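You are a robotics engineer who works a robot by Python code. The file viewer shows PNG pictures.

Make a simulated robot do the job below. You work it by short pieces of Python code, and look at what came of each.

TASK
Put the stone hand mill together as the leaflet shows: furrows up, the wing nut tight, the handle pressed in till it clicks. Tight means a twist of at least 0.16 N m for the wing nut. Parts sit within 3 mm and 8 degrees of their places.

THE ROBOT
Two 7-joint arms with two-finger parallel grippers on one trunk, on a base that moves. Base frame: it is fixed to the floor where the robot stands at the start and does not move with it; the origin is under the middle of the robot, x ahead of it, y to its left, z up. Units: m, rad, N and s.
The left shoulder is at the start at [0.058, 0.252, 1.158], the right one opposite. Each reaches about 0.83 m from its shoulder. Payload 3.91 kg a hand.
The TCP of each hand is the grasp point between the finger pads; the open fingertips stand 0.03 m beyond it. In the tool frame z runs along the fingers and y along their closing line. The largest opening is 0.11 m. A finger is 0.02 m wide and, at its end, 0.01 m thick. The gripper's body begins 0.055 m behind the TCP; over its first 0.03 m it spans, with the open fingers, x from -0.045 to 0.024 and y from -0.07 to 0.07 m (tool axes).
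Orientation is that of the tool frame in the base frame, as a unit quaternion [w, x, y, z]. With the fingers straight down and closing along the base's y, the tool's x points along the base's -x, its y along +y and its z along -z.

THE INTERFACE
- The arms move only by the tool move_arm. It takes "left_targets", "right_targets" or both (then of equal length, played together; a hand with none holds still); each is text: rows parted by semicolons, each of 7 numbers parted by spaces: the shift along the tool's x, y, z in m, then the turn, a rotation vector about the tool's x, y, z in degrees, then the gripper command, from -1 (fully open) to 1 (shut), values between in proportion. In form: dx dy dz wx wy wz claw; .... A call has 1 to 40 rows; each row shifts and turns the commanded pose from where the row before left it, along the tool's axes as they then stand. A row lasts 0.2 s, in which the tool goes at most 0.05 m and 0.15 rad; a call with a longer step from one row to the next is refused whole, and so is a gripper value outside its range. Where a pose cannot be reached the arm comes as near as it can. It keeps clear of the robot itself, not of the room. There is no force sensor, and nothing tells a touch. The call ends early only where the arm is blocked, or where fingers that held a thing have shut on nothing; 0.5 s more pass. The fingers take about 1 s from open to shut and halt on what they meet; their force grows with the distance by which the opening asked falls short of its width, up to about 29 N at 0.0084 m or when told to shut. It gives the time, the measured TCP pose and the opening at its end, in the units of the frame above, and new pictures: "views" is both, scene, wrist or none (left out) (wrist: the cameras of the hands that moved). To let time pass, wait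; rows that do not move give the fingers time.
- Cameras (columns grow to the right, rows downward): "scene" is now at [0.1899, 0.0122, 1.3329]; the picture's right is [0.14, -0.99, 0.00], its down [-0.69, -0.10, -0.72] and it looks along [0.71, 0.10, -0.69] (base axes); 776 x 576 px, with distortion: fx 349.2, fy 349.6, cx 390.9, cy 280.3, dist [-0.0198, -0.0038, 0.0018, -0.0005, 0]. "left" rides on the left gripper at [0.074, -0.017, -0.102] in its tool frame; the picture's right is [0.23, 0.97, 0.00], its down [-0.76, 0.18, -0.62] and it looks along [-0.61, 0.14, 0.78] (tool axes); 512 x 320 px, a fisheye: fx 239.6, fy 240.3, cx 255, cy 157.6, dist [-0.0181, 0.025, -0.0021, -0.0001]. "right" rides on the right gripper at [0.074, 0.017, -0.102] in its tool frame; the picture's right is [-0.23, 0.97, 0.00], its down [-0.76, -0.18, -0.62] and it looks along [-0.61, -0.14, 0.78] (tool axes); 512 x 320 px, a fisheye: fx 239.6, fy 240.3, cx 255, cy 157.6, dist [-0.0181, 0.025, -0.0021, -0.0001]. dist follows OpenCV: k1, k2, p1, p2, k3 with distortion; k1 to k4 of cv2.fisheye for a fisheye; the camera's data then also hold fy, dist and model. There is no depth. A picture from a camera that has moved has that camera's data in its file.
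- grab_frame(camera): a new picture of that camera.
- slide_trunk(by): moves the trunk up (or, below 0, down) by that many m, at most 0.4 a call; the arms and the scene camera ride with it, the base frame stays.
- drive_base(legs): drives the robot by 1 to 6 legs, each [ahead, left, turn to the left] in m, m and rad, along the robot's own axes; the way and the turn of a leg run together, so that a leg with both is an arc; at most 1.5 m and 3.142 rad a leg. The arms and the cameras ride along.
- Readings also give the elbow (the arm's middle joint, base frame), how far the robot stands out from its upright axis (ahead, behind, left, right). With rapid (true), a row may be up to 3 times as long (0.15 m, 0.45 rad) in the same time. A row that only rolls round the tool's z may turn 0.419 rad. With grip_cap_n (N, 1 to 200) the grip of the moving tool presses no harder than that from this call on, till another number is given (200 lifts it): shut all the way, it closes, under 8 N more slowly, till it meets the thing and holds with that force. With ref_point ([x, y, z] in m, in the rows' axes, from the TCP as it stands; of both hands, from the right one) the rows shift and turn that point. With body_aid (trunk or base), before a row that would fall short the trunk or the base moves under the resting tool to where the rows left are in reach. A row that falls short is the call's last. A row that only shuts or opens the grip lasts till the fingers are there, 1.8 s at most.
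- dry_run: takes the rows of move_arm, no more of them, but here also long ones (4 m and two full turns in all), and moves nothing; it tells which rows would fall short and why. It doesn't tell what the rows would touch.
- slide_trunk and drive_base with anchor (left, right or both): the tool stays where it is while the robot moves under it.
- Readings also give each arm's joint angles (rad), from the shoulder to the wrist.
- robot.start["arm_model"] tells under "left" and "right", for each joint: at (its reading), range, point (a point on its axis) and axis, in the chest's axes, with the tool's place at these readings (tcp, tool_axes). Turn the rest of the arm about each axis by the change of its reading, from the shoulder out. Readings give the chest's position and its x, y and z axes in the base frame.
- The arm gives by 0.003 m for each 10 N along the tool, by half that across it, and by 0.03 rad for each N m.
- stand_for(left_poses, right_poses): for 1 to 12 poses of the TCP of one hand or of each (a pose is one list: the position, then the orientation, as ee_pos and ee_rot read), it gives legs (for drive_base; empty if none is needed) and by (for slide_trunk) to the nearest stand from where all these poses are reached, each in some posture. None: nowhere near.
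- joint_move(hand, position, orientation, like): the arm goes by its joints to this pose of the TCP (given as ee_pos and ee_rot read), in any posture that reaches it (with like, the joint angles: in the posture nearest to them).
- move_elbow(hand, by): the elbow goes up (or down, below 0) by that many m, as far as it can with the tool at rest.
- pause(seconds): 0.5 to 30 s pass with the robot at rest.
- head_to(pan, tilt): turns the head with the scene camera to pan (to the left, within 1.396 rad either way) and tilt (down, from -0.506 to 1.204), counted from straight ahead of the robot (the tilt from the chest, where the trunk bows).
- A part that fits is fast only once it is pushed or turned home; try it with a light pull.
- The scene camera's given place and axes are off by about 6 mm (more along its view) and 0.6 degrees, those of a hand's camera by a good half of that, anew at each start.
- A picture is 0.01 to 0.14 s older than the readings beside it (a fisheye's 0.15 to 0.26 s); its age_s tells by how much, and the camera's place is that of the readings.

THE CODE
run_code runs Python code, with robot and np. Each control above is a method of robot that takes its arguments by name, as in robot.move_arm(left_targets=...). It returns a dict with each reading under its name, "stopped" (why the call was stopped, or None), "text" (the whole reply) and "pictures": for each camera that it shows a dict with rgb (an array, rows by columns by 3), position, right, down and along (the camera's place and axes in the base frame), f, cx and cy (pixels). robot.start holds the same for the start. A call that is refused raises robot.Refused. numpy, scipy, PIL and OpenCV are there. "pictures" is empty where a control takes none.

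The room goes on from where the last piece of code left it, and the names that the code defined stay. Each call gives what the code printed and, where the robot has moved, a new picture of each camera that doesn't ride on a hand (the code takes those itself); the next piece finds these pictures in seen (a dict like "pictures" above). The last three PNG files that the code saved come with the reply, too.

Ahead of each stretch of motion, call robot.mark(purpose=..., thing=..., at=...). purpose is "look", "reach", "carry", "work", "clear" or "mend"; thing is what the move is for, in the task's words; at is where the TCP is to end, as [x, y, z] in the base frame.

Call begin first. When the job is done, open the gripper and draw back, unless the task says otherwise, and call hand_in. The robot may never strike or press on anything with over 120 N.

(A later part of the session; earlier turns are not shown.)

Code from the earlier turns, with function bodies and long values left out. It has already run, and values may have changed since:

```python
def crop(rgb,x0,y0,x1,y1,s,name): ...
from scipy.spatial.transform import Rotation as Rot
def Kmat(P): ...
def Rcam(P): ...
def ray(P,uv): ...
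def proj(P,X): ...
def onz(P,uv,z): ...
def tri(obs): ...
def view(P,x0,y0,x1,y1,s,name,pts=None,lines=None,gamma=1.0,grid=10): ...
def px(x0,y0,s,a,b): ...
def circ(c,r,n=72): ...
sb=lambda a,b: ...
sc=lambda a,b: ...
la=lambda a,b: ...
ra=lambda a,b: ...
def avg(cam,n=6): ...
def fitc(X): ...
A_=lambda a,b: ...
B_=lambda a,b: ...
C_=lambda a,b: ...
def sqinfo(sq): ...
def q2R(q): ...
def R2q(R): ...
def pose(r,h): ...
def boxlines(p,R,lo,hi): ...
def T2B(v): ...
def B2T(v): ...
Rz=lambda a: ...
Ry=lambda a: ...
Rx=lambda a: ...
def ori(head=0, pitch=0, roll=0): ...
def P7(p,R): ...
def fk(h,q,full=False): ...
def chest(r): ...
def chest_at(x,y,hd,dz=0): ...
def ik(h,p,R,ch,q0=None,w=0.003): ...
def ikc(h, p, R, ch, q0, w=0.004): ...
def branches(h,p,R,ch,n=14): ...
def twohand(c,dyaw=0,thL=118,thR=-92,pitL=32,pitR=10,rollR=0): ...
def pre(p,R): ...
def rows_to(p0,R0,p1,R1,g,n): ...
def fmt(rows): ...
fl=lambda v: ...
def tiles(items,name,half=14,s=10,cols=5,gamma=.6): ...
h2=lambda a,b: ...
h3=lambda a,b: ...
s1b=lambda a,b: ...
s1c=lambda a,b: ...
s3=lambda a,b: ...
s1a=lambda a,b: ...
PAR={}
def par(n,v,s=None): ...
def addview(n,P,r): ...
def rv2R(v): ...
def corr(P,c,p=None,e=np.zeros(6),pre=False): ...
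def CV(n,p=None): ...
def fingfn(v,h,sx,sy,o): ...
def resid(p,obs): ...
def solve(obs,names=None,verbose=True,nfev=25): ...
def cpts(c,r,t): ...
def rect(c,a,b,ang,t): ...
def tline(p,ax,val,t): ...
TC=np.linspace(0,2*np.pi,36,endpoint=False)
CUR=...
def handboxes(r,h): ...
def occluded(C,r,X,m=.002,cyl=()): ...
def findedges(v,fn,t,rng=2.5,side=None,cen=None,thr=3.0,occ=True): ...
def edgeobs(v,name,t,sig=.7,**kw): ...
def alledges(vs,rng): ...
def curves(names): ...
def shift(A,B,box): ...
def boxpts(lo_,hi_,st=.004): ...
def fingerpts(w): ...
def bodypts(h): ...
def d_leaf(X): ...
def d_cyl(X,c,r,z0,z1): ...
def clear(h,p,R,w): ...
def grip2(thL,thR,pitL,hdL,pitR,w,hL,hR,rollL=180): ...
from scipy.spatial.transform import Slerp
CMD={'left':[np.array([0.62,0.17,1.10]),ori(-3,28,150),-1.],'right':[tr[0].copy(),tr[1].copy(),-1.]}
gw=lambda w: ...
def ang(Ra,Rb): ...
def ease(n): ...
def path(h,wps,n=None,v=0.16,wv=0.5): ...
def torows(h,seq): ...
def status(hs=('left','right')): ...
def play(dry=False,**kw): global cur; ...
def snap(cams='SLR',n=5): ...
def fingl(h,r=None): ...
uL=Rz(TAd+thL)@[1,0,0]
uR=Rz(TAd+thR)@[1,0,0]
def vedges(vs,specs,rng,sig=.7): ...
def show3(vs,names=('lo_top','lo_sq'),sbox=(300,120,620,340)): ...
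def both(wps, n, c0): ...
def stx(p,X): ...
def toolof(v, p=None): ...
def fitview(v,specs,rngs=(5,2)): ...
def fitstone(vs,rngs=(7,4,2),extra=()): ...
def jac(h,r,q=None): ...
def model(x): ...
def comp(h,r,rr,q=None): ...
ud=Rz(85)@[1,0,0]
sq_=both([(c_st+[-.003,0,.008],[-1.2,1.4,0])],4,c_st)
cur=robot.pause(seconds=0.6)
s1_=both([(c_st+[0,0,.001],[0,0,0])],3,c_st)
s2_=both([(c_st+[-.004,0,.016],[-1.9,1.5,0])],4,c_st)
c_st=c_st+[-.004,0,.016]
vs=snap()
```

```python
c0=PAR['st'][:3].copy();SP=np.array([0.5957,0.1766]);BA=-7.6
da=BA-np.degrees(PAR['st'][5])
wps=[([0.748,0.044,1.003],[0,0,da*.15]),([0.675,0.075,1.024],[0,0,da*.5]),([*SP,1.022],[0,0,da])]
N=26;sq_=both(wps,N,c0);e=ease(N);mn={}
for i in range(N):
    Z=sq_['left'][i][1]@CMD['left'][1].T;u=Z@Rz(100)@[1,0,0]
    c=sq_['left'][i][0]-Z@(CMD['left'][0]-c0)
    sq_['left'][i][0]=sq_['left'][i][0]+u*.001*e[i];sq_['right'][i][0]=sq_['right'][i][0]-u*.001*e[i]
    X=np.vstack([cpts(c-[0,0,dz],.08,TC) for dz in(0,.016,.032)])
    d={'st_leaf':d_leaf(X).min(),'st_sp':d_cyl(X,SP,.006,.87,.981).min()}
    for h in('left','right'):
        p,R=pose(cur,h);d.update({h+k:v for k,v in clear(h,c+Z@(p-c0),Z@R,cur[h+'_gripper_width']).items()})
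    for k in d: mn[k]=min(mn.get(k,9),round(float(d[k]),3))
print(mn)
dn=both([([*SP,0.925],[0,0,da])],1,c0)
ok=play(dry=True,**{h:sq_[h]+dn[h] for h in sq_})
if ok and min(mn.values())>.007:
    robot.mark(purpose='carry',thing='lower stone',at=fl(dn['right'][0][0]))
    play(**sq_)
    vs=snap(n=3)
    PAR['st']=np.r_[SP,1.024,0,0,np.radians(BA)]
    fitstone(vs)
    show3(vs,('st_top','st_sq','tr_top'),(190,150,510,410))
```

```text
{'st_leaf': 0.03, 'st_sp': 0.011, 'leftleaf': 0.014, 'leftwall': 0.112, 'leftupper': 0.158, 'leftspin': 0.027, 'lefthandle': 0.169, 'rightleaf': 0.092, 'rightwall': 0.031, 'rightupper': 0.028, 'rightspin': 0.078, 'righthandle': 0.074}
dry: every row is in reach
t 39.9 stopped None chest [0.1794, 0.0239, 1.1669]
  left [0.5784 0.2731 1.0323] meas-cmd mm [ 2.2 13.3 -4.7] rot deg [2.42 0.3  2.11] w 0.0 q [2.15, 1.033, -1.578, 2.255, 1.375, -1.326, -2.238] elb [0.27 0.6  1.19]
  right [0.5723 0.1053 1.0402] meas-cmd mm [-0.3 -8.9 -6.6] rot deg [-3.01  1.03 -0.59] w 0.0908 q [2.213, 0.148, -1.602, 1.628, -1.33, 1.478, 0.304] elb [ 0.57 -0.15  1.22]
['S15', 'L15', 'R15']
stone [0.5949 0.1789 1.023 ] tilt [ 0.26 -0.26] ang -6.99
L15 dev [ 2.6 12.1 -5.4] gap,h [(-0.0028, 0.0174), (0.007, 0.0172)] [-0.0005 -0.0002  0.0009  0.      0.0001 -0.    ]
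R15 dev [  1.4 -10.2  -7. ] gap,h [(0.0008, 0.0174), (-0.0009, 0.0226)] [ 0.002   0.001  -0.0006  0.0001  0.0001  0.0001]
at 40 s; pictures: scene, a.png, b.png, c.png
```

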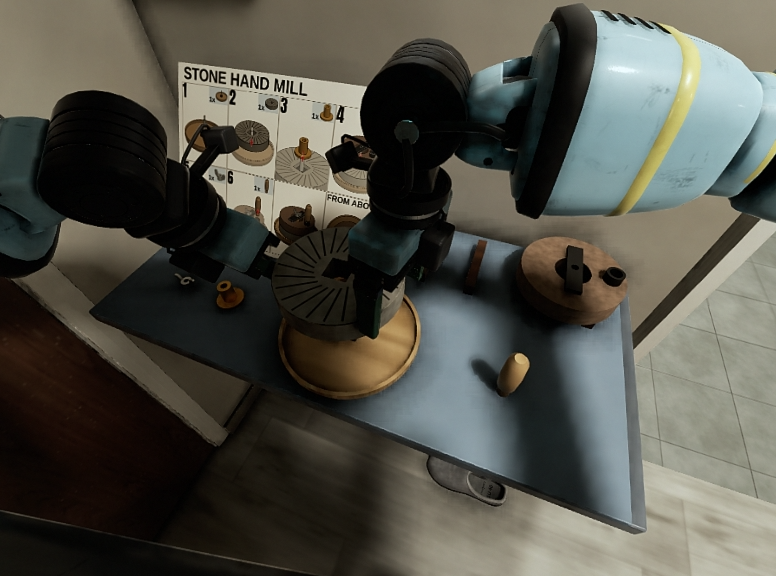

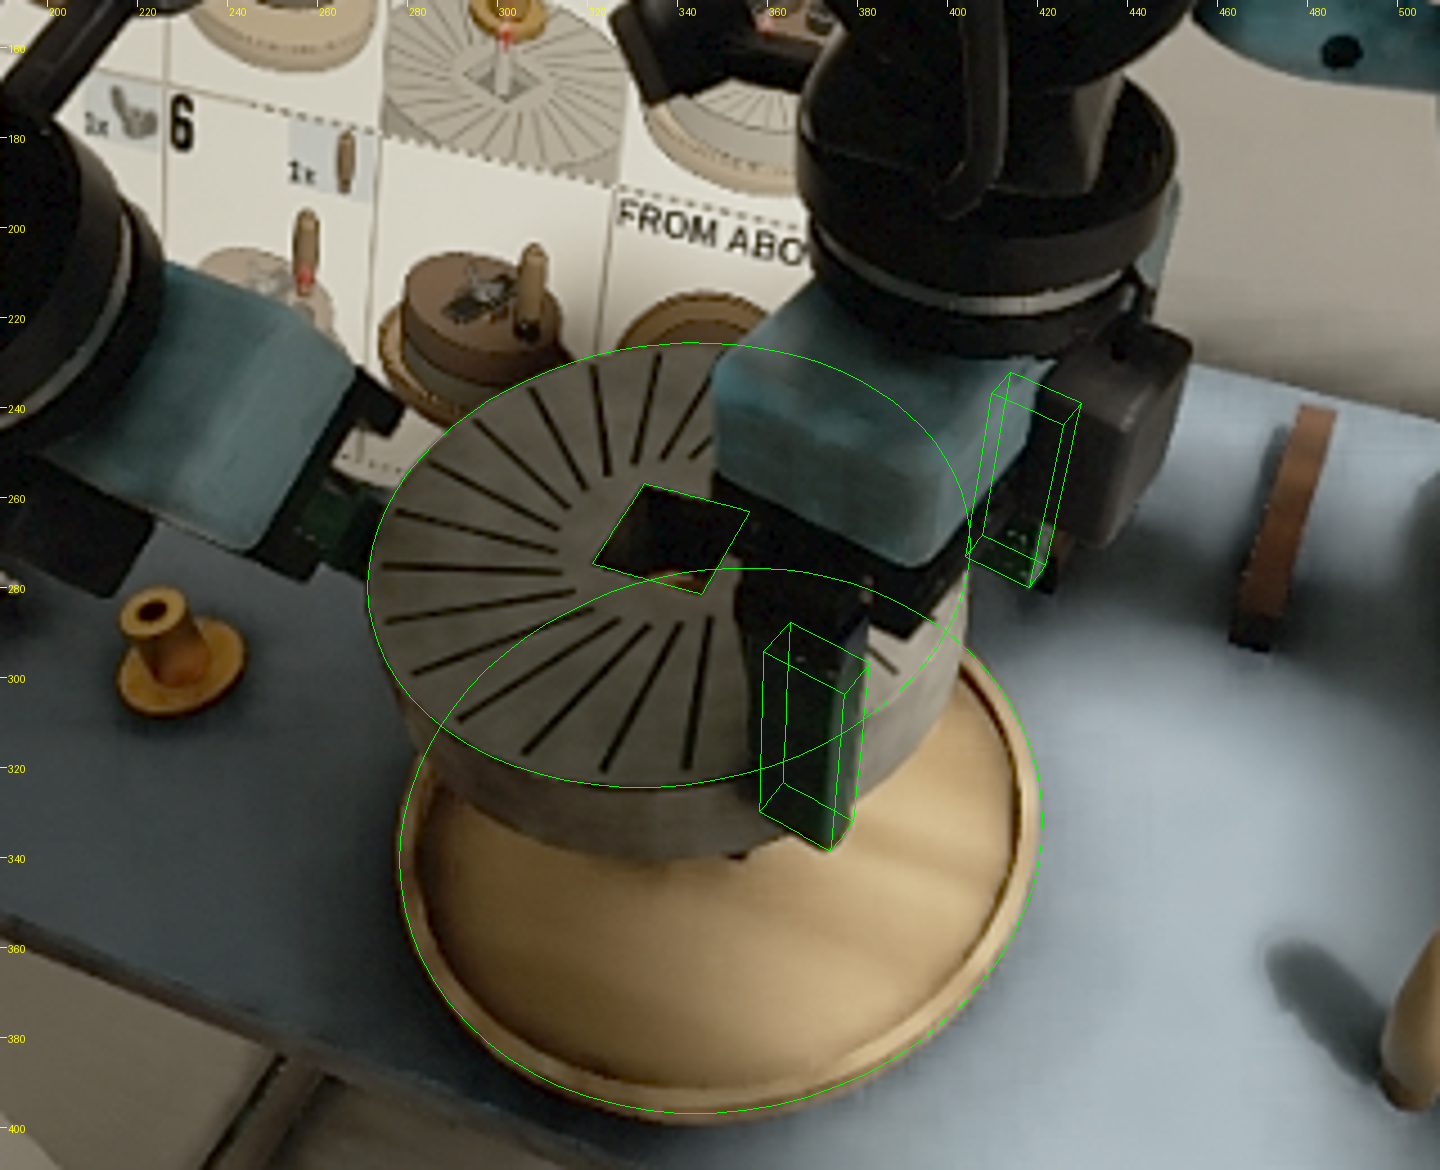

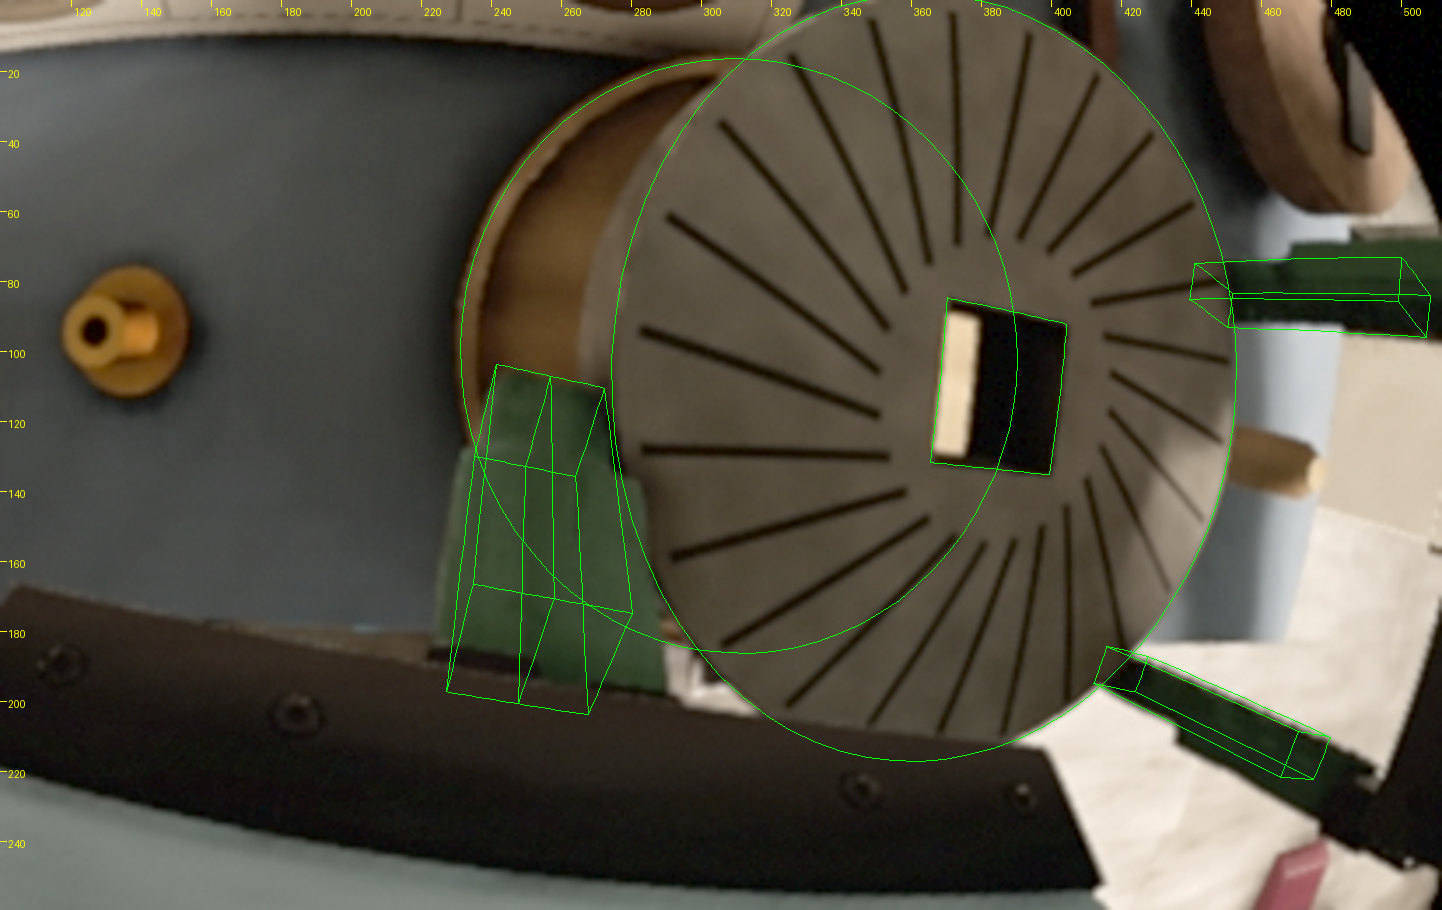

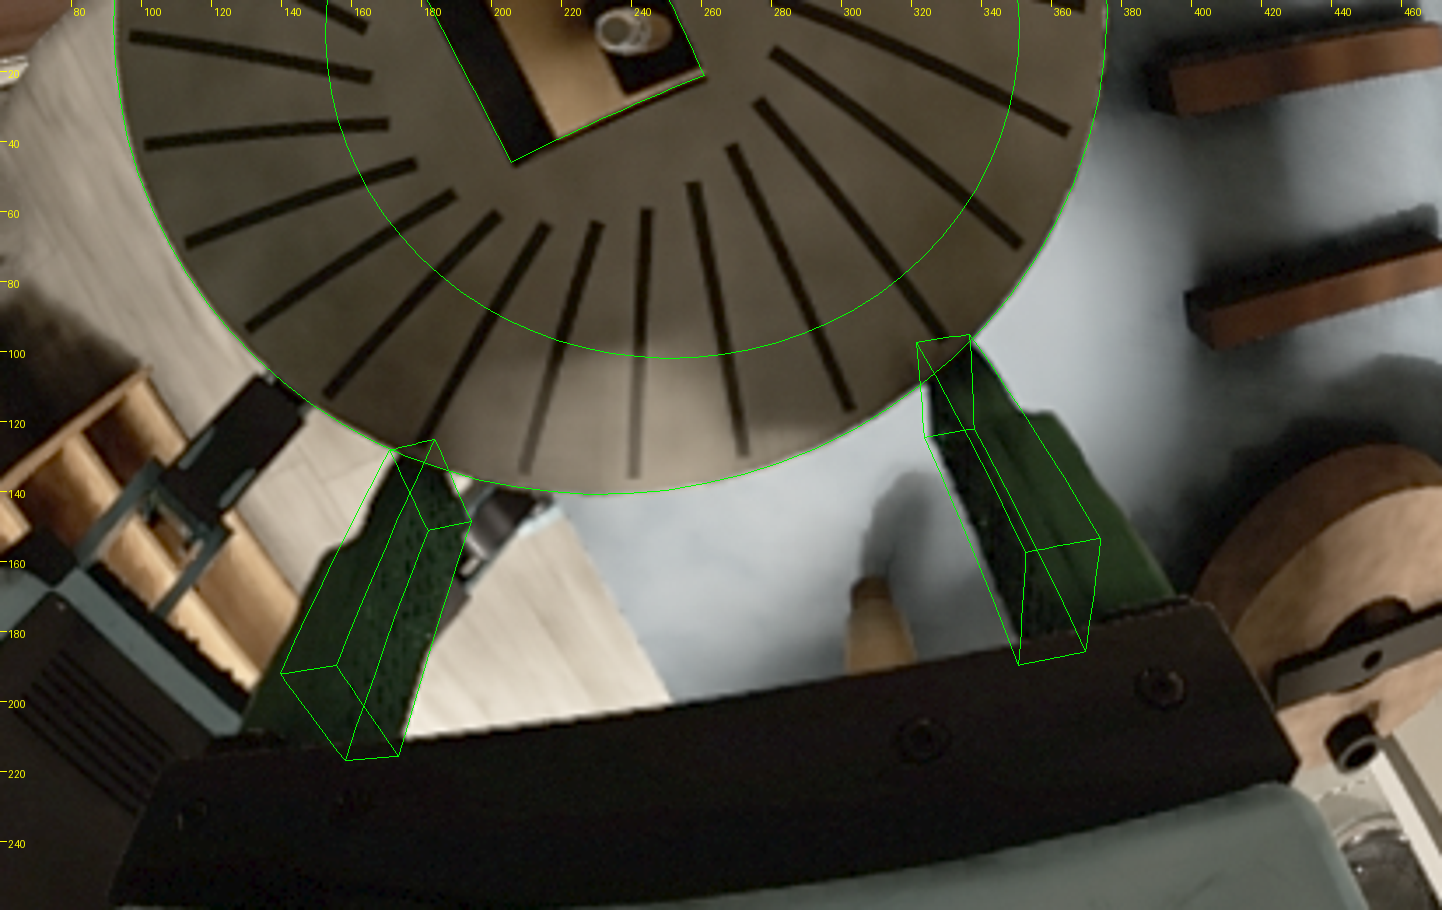

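```python
c0=PAR['st'][:3].copy()
play(**both([([*(SP+[0,.0005]),1.005],[0,0,-.3]),([*(SP+[0,.0003]),0.950],[-.2,.2,-.5])],9,c0))
vs=snap(n=4)
PAR['st']=np.r_[SP,0.950,0,0,np.radians(BA)]
fitstone(vs,extra=vedges(vs[:1],[('tr_top',np.radians(np.arange(250,330,10)),None),('up_top',TC,None)],2))
nm=('st_top','st_sq','tr_top','bl_top')
CUR['st_sqb']=lambda p,t:stx(p,rect([0,0,-.0315],p['lo'][5],p['lo'][5],p['st'][5],t))
axis=[np.linspace([*SP,.9125],[*SP,.9805],5)]
view(CV(vs[0]),260,240,440,410,7,'a.png',lines=curves(nm[:3])+axis,gamma=.6,grid=20)
view(CV(vs[1]),320,50,480,170,9,'b.png',lines=curves(nm[:2])+axis,gamma=.5,grid=20)
view(CV(vs[2]),165,0,290,65,12,'c.png',lines=curves(['st_sq','bl_top'])+axis,gamma=.4,grid=20)
```

```text
t 42.1 stopped None chest [0.1794, 0.0238, 1.1669]
  left [0.5809 0.271  0.9571] meas-cmd mm [ 3.2 13.  -6.7] rot deg [2.71 0.52 2.  ] w 0.0 q [2.016, 1.025, -1.681, 2.251, 1.178, -1.206, -2.204] elb [0.27 0.6  1.16]
  right [0.5733 0.1023 0.9697] meas-cmd mm [  0.4 -10.2  -4.5] rot deg [-2.84  0.73 -0.73] w 0.0908 q [2.108, 0.154, -1.689, 1.663, -1.449, 1.381, 0.332] elb [ 0.57 -0.15  1.19]
['S16', 'L16', 'R16']
stone [0.5956 0.1756 0.9512] tilt [-0.18 -0.04] ang -6.94
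L16 dev [ 2.6 10.1 -6.5] gap,h [(-0.0034, 0.0154), (0.0063, 0.0152)] [ 0.0002 -0.      0.0015  0.0001 -0.0004  0.    ]
R16 dev [  1.1 -10.7  -4.1] gap,h [(0.0, 0.019), (-0.0016, 0.0238)] [ 0.0012  0.001   0.0003 -0.0009  0.0001  0.    ]
at 42 s; pictures: scene, a.png, b.png, c.png
```

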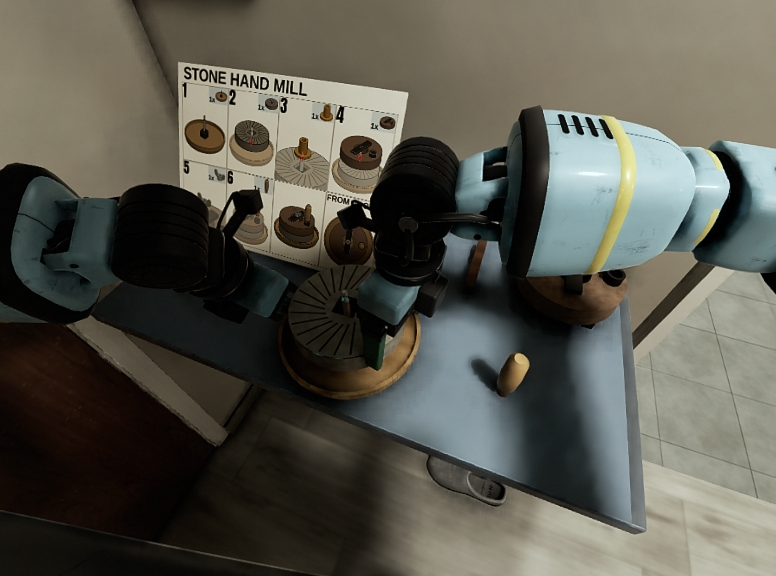

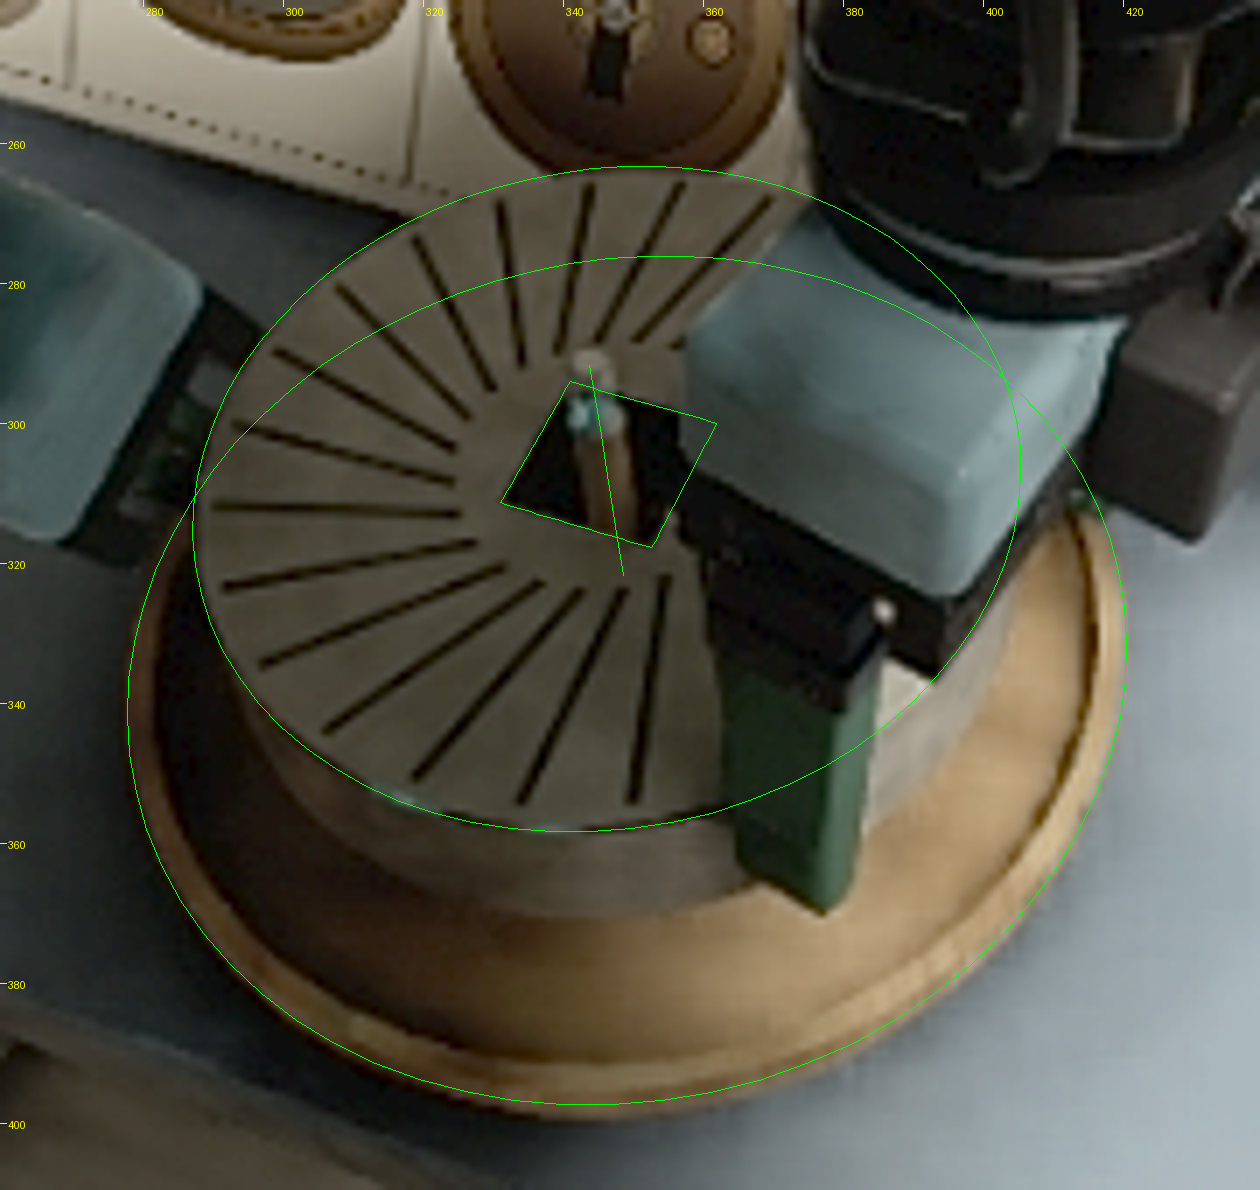

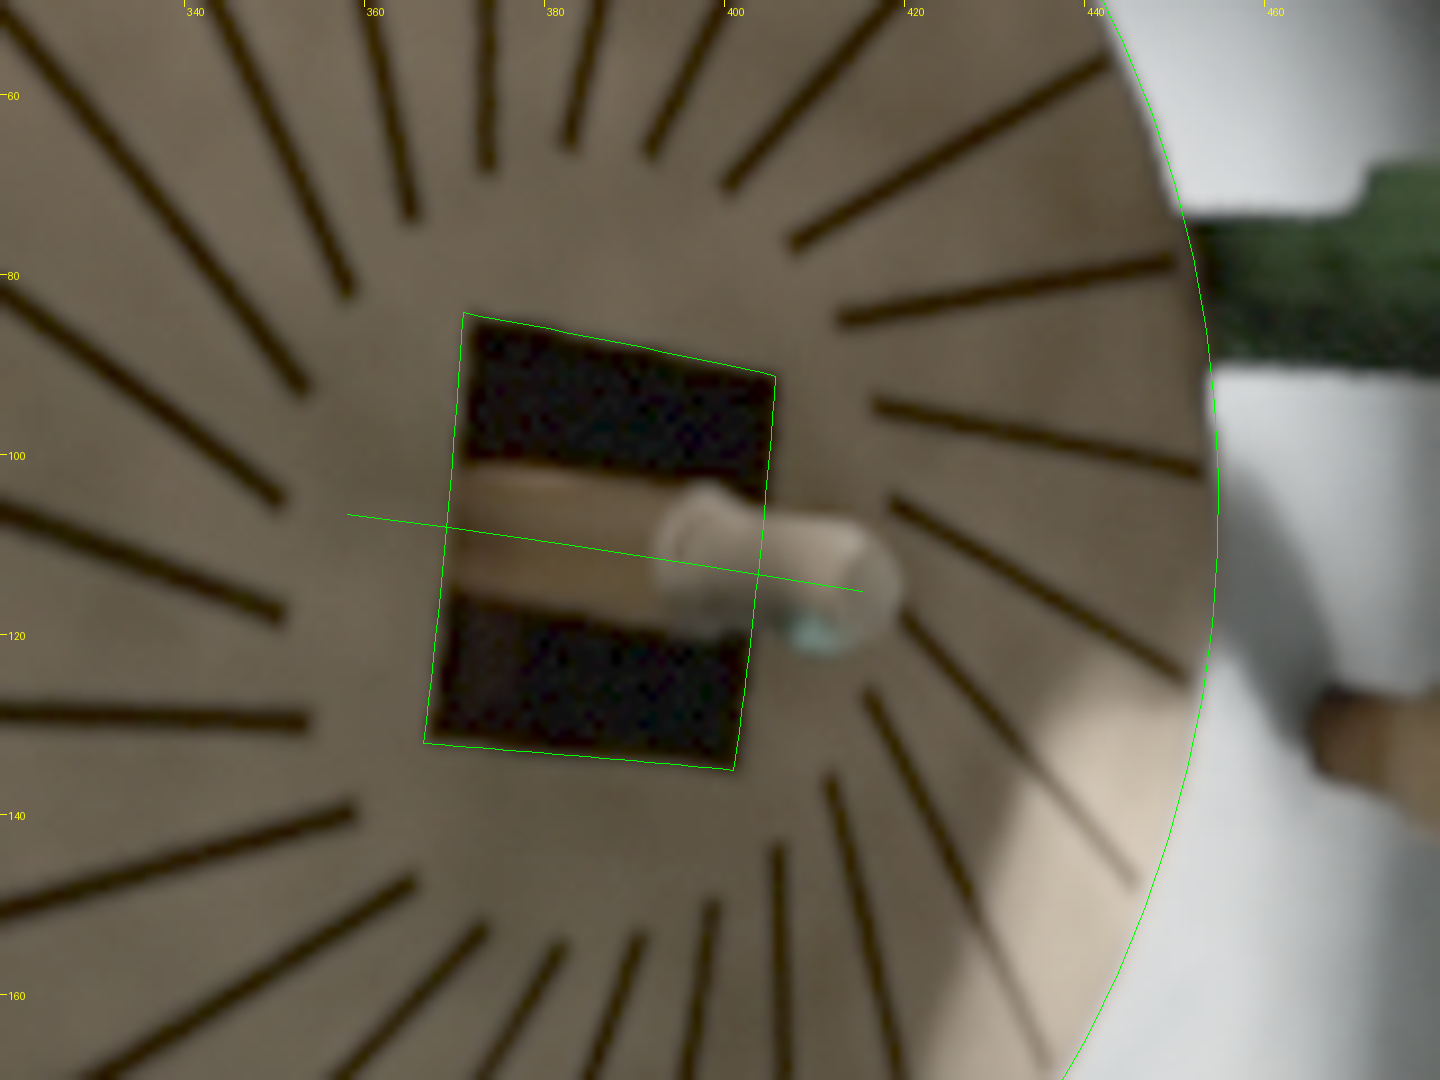

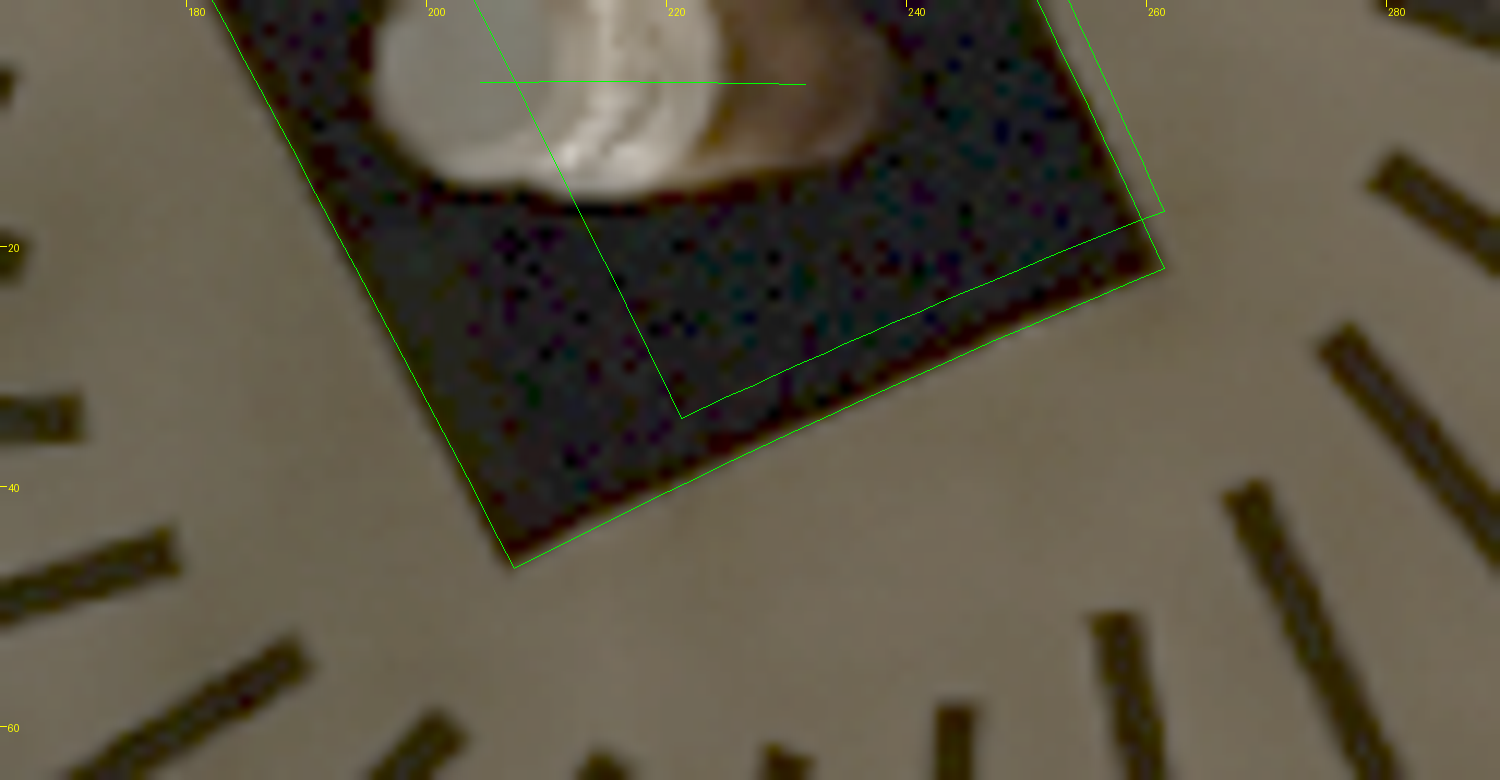

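```python
c0=PAR['st'][:3].copy()
play(**both([([*SP,0.948],[.15,0,-.6]),([*SP,0.931],[.15,0,-.6])],6,c0))
vs=snap(n=3)
PAR['st']=np.r_[SP,0.935,0,0,np.radians(BA)]
trx=lambda v:vedges([v],[('tr_top',np.radians(np.arange(250,330,10)),None)],2)
fitstone(vs,rngs=(10,7,4,2),extra=trx(vs[0]))
view(CV(vs[0]),260,240,440,410,7,'a.png',lines=curves(nm[:3])+axis,gamma=.6,grid=20)
view(CV(vs[1]),220,0,512,220,5,'b.png',lines=curves(nm[:3])+axis,gamma=.5,grid=20)
```

```text
t 43.8 stopped None chest [0.1794, 0.0238, 1.1669]
  left [0.5829 0.2713 0.94  ] meas-cmd mm [ 4.2 12.2 -3.8] rot deg [2.49 0.25 2.24] w 0.0 q [1.972, 1.025, -1.696, 2.238, 1.129, -1.171, -2.211] elb [0.27 0.6  1.15]
  right [0.5727 0.1024 0.9487] meas-cmd mm [  0.3 -11.2  -5.1] rot deg [-2.9   0.85 -0.79] w 0.0908 q [2.075, 0.145, -1.716, 1.656, -1.484, 1.353, 0.349] elb [ 0.57 -0.14  1.18]
['S17', 'L17', 'R17']
stone [0.5966 0.1768 0.9305] tilt [ 0.84 -0.01] ang -9.13
L17 dev [ 3.8 10.9 -5.4] gap,h [(-0.0031, 0.0159), (0.0067, 0.0156)] [-0.0003 -0.0003  0.0003 -0.0002  0.0004  0.0001]
R17 dev [ 1.2 -9.9 -5.8] gap,h [(-0.0003, 0.0191), (-0.0015, 0.0233)] [ 0.0008  0.0005  0.0003  0.0001  0.0002 -0.    ]
at 44 s; pictures: scene, a.png, b.png
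```

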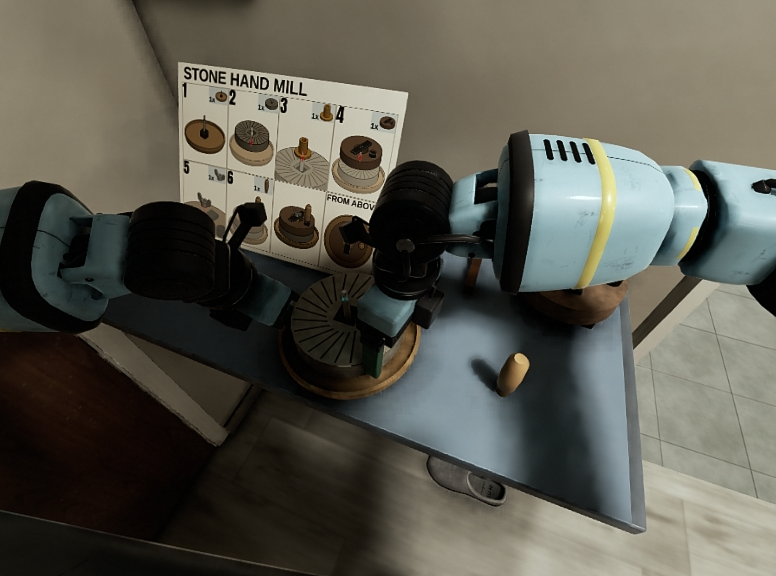

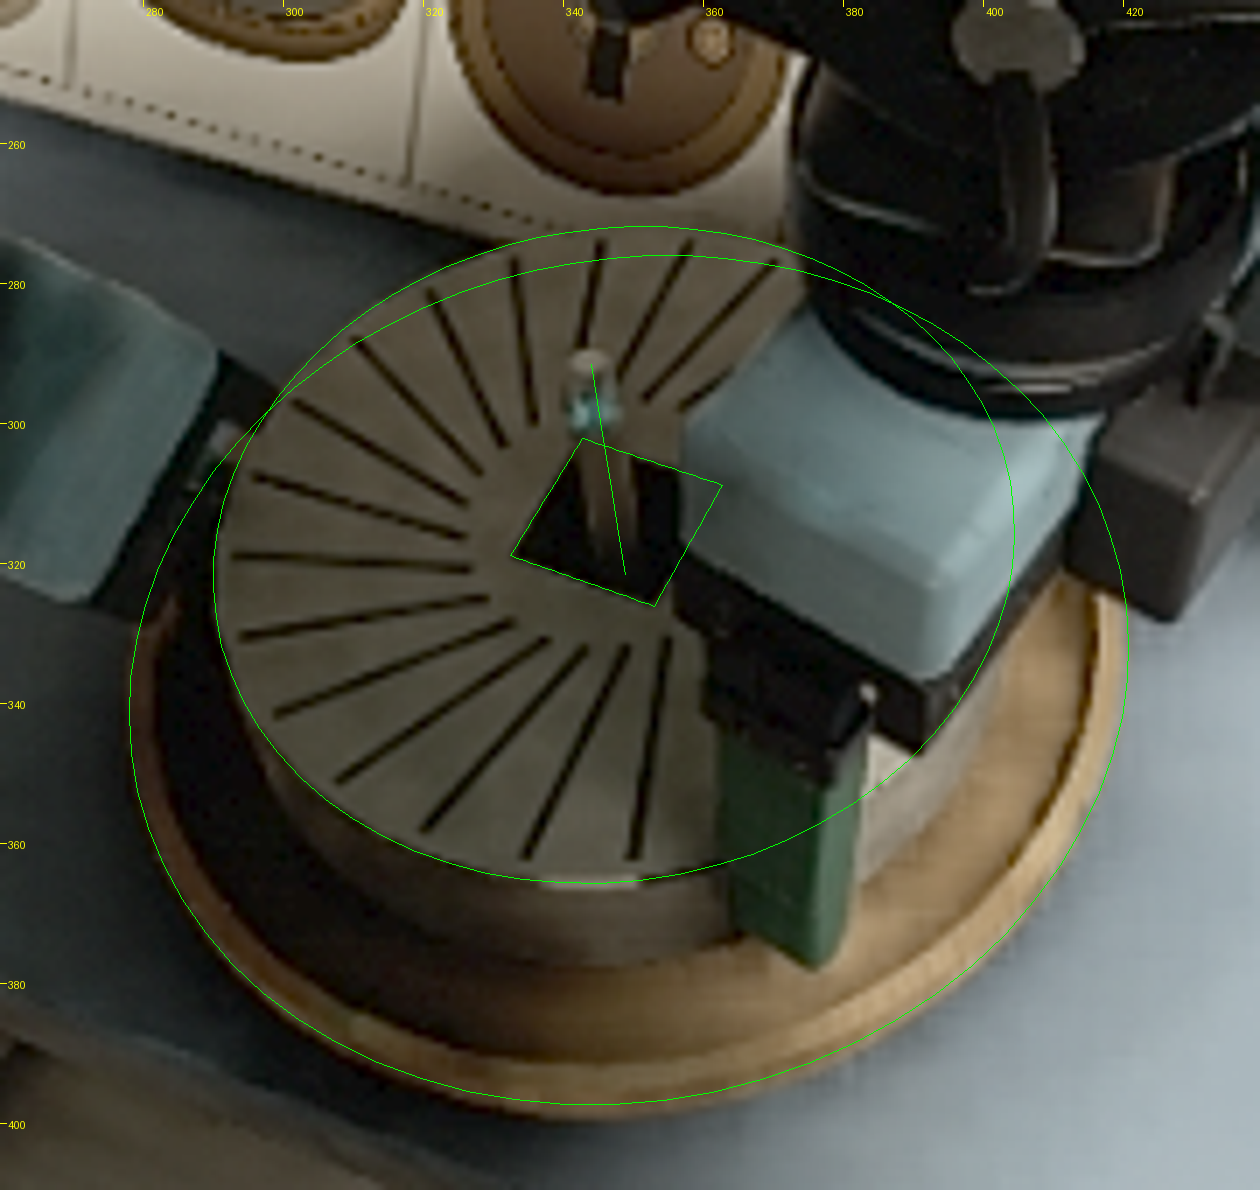

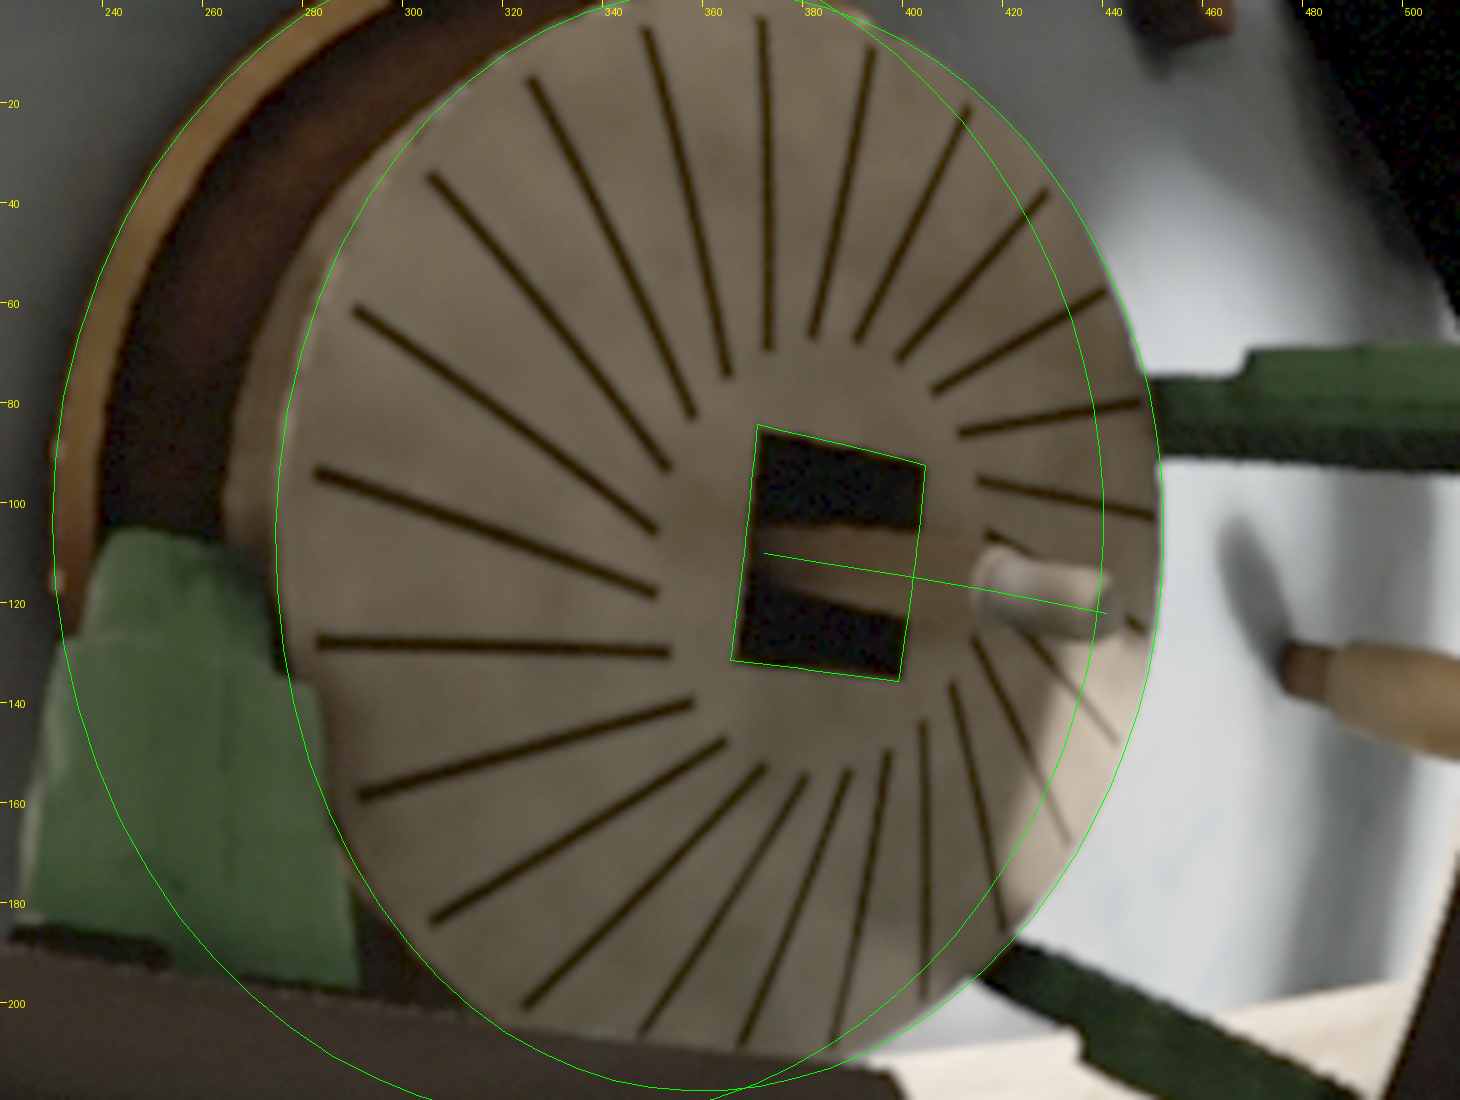

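```python
c0=PAR['st'][:3].copy()
play(**both([([SP[0]+.0008,SP[1]-.0003,0.9145],[-.6,0,1.0])],5,c0))
vs=snap(n=3)
PAR['st']=np.r_[SP,0.920,0,0,np.radians(BA)]
fitstone(vs,rngs=(7,4,2),extra=trx(vs[0]))
```

```text
t 45.1 stopped None chest [0.1776, 0.0241, 1.1665]
  left [0.5822 0.2708 0.9283] meas-cmd mm [ 5.  12.3  1.3] rot deg [ 2.18 -0.    1.89] w 0.0 q [1.941, 1.026, -1.703, 2.232, 1.091, -1.147, -2.19] elb [0.27 0.6  1.14]
  right [0.5737 0.1031 0.9382] meas-cmd mm [ 0.3 -9.9 -0.3] rot deg [-2.12  0.35 -1.25] w 0.0908 q [2.058, 0.148, -1.726, 1.655, -1.506, 1.335, 0.337] elb [ 0.57 -0.14  1.17]
['S18', 'L18', 'R18']
stone [0.5958 0.1772 0.922 ] tilt [0.08 0.  ] ang -7.01
L18 dev [ 3.4 11.5  0.7] gap,h [(-0.0034, 0.015), (0.0063, 0.0147)] [ 0.0008 -0.0006  0.0008  0.0002 -0.0002 -0.0003]
R18 dev [ 0.5 -9.7  1.2] gap,h [(0.0001, 0.0185), (-0.0017, 0.0227)] [ 0.0008  0.0004 -0.0004 -0.0005  0.0004  0.0004]
at 45 s; pictures: scene
```

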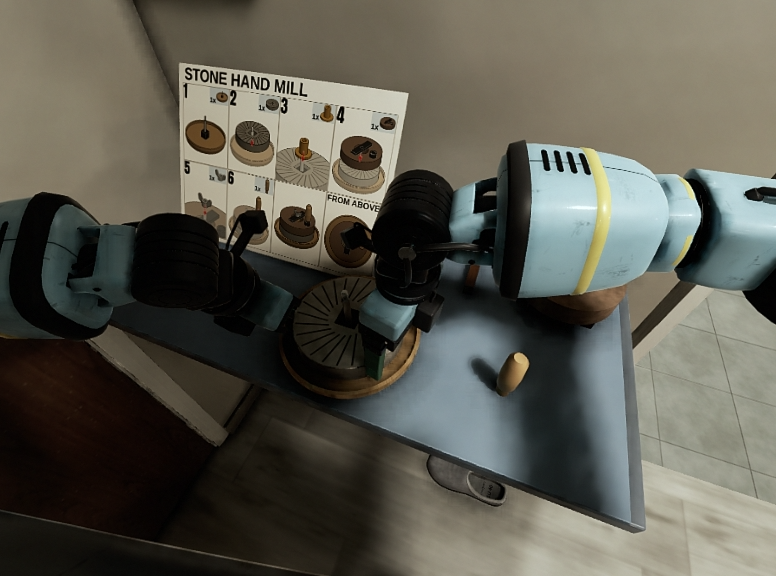

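```python
Z=Rz(-18.6);uL2=Z@uL;uR2=Z@uR
pl=CMD['left'][0]+[.004,.012,.003]+uL2*.004;pr=CMD['right'][0]+[.0005,-.010,.002]+uR2*.004
robot.mark(purpose='clear',thing='lower stone',at=fl(pr+[0,0,.02]))
sl=path('left',[(pl,CMD['left'][1],1)],n=4)+[[pl+uL2*.006+[0,0,.016],CMD['left'][1],1]];sr=path('right',[(pr,CMD['right'][1],gw(.094))],n=4)+[[pr+uR2*.003+[0,0,.016],CMD['right'][1],gw(.094)]]
if play(left=sl,right=sr):
    RB=ori(-25,0,180);RU=ori(np.degrees(PAR['up'][8]),0,0)
    mid=lambda Ra,Rb,f:Slerp([0,1],Rot.from_matrix([Ra,Rb]))(f).as_matrix()
    sl=path('left',[(CMD['left'][0]+[.005,.025,.035],mid(CMD['left'][1],RB,.25),1),([.623,.394,.975],RB,gw(.05))],n=18)
    sr=path('right',[(CMD['right'][0]+[.02,-.025,.06],mid(CMD['right'][1],RU,.15),gw(.094)),([.7565,-.1443,.99],RU,gw(.028))],n=18)
    for i in range(1,18,2): print(min(clear('left',*sl[i][:2],.05).items(),key=lambda t:t[1]),min(clear('right',*sr[i][:2],(1-sr[i][2])*.055).items(),key=lambda t:t[1]))
    if play(dry=True,left=sl,right=sr):
        robot.mark(purpose='reach',thing='bush',at=[.623,.394,.917])
        play(left=sl,right=sr)
        vs=snap()
        view(CV(vs[0]),150,170,650,420,3,'a.png',lines=curves(['st_top','st_sq','tr_top','up_top']),gamma=.6,grid=20)
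        view(CV(vs[1]),0,0,512,260,3,'b.png',lines=curves(['st_top','st_sq','tr_top','bu_top','bu_fl'])+axis,gamma=.6,grid=20)
        view(CV(vs[2]),120,40,400,230,5.5,'c.png',lines=curves(['up_top','up_bar']),gamma=.5,grid=20)
```

```text
t 46.6 stopped None chest [0.1783, 0.0242, 1.1661]
  left [0.5805 0.2795 0.9468] meas-cmd mm [-1.1 -1.   0.8] rot deg [-0.16  0.1  -0.3 ] w 0.0 q [1.967, 1.082, -1.672, 2.236, 1.185, -1.114, -2.288] elb [0.26 0.61 1.15]
  right [0.57   0.0964 0.956 ] meas-cmd mm [-1.8  0.1 -0.5] rot deg [-0.19 -0.02  0.08] w 0.0939 q [2.08, 0.192, -1.698, 1.712, -1.496, 1.332, 0.326] elb [ 0.57 -0.16  1.18]
('spin', 0.062) ('spin', 0.085)
('spin', 0.071) ('spin', 0.099)
('spin', 0.083) ('handle', 0.066)
('spin', 0.098) ('handle', 0.045)
('spin', 0.114) ('handle', 0.056)
('leaf', 0.122) ('upper', 0.044)
('leaf', 0.112) ('upper', 0.035)
('leaf', 0.101) ('upper', 0.029)
('leaf', 0.095) ('upper', 0.023)
dry: every row is in reach
t 50.7 stopped None chest [0.1779, 0.0241, 1.1651]
  left [0.6215 0.3955 0.9743] meas-cmd mm [-1.5  1.5 -0.7] rot deg [-0.14 -0.09  0.04] w 0.0496 q [2.117, 0.995, -1.703, 1.73, 1.628, -1.522, -2.93] elb [0.28 0.6  1.18]
  right [ 0.7563 -0.1445  0.9887] meas-cmd mm [-0.2 -0.2 -1.3] rot deg [-0.09  0.35 -0.13] w 0.0299 q [2.079, 0.559, -1.63, 1.306, -1.501, 1.571, -2.168] elb [ 0.56 -0.28  1.18]
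['S19', 'L19', 'R19']
at 51 s; pictures: scene, a.png, b.png, c.png
```

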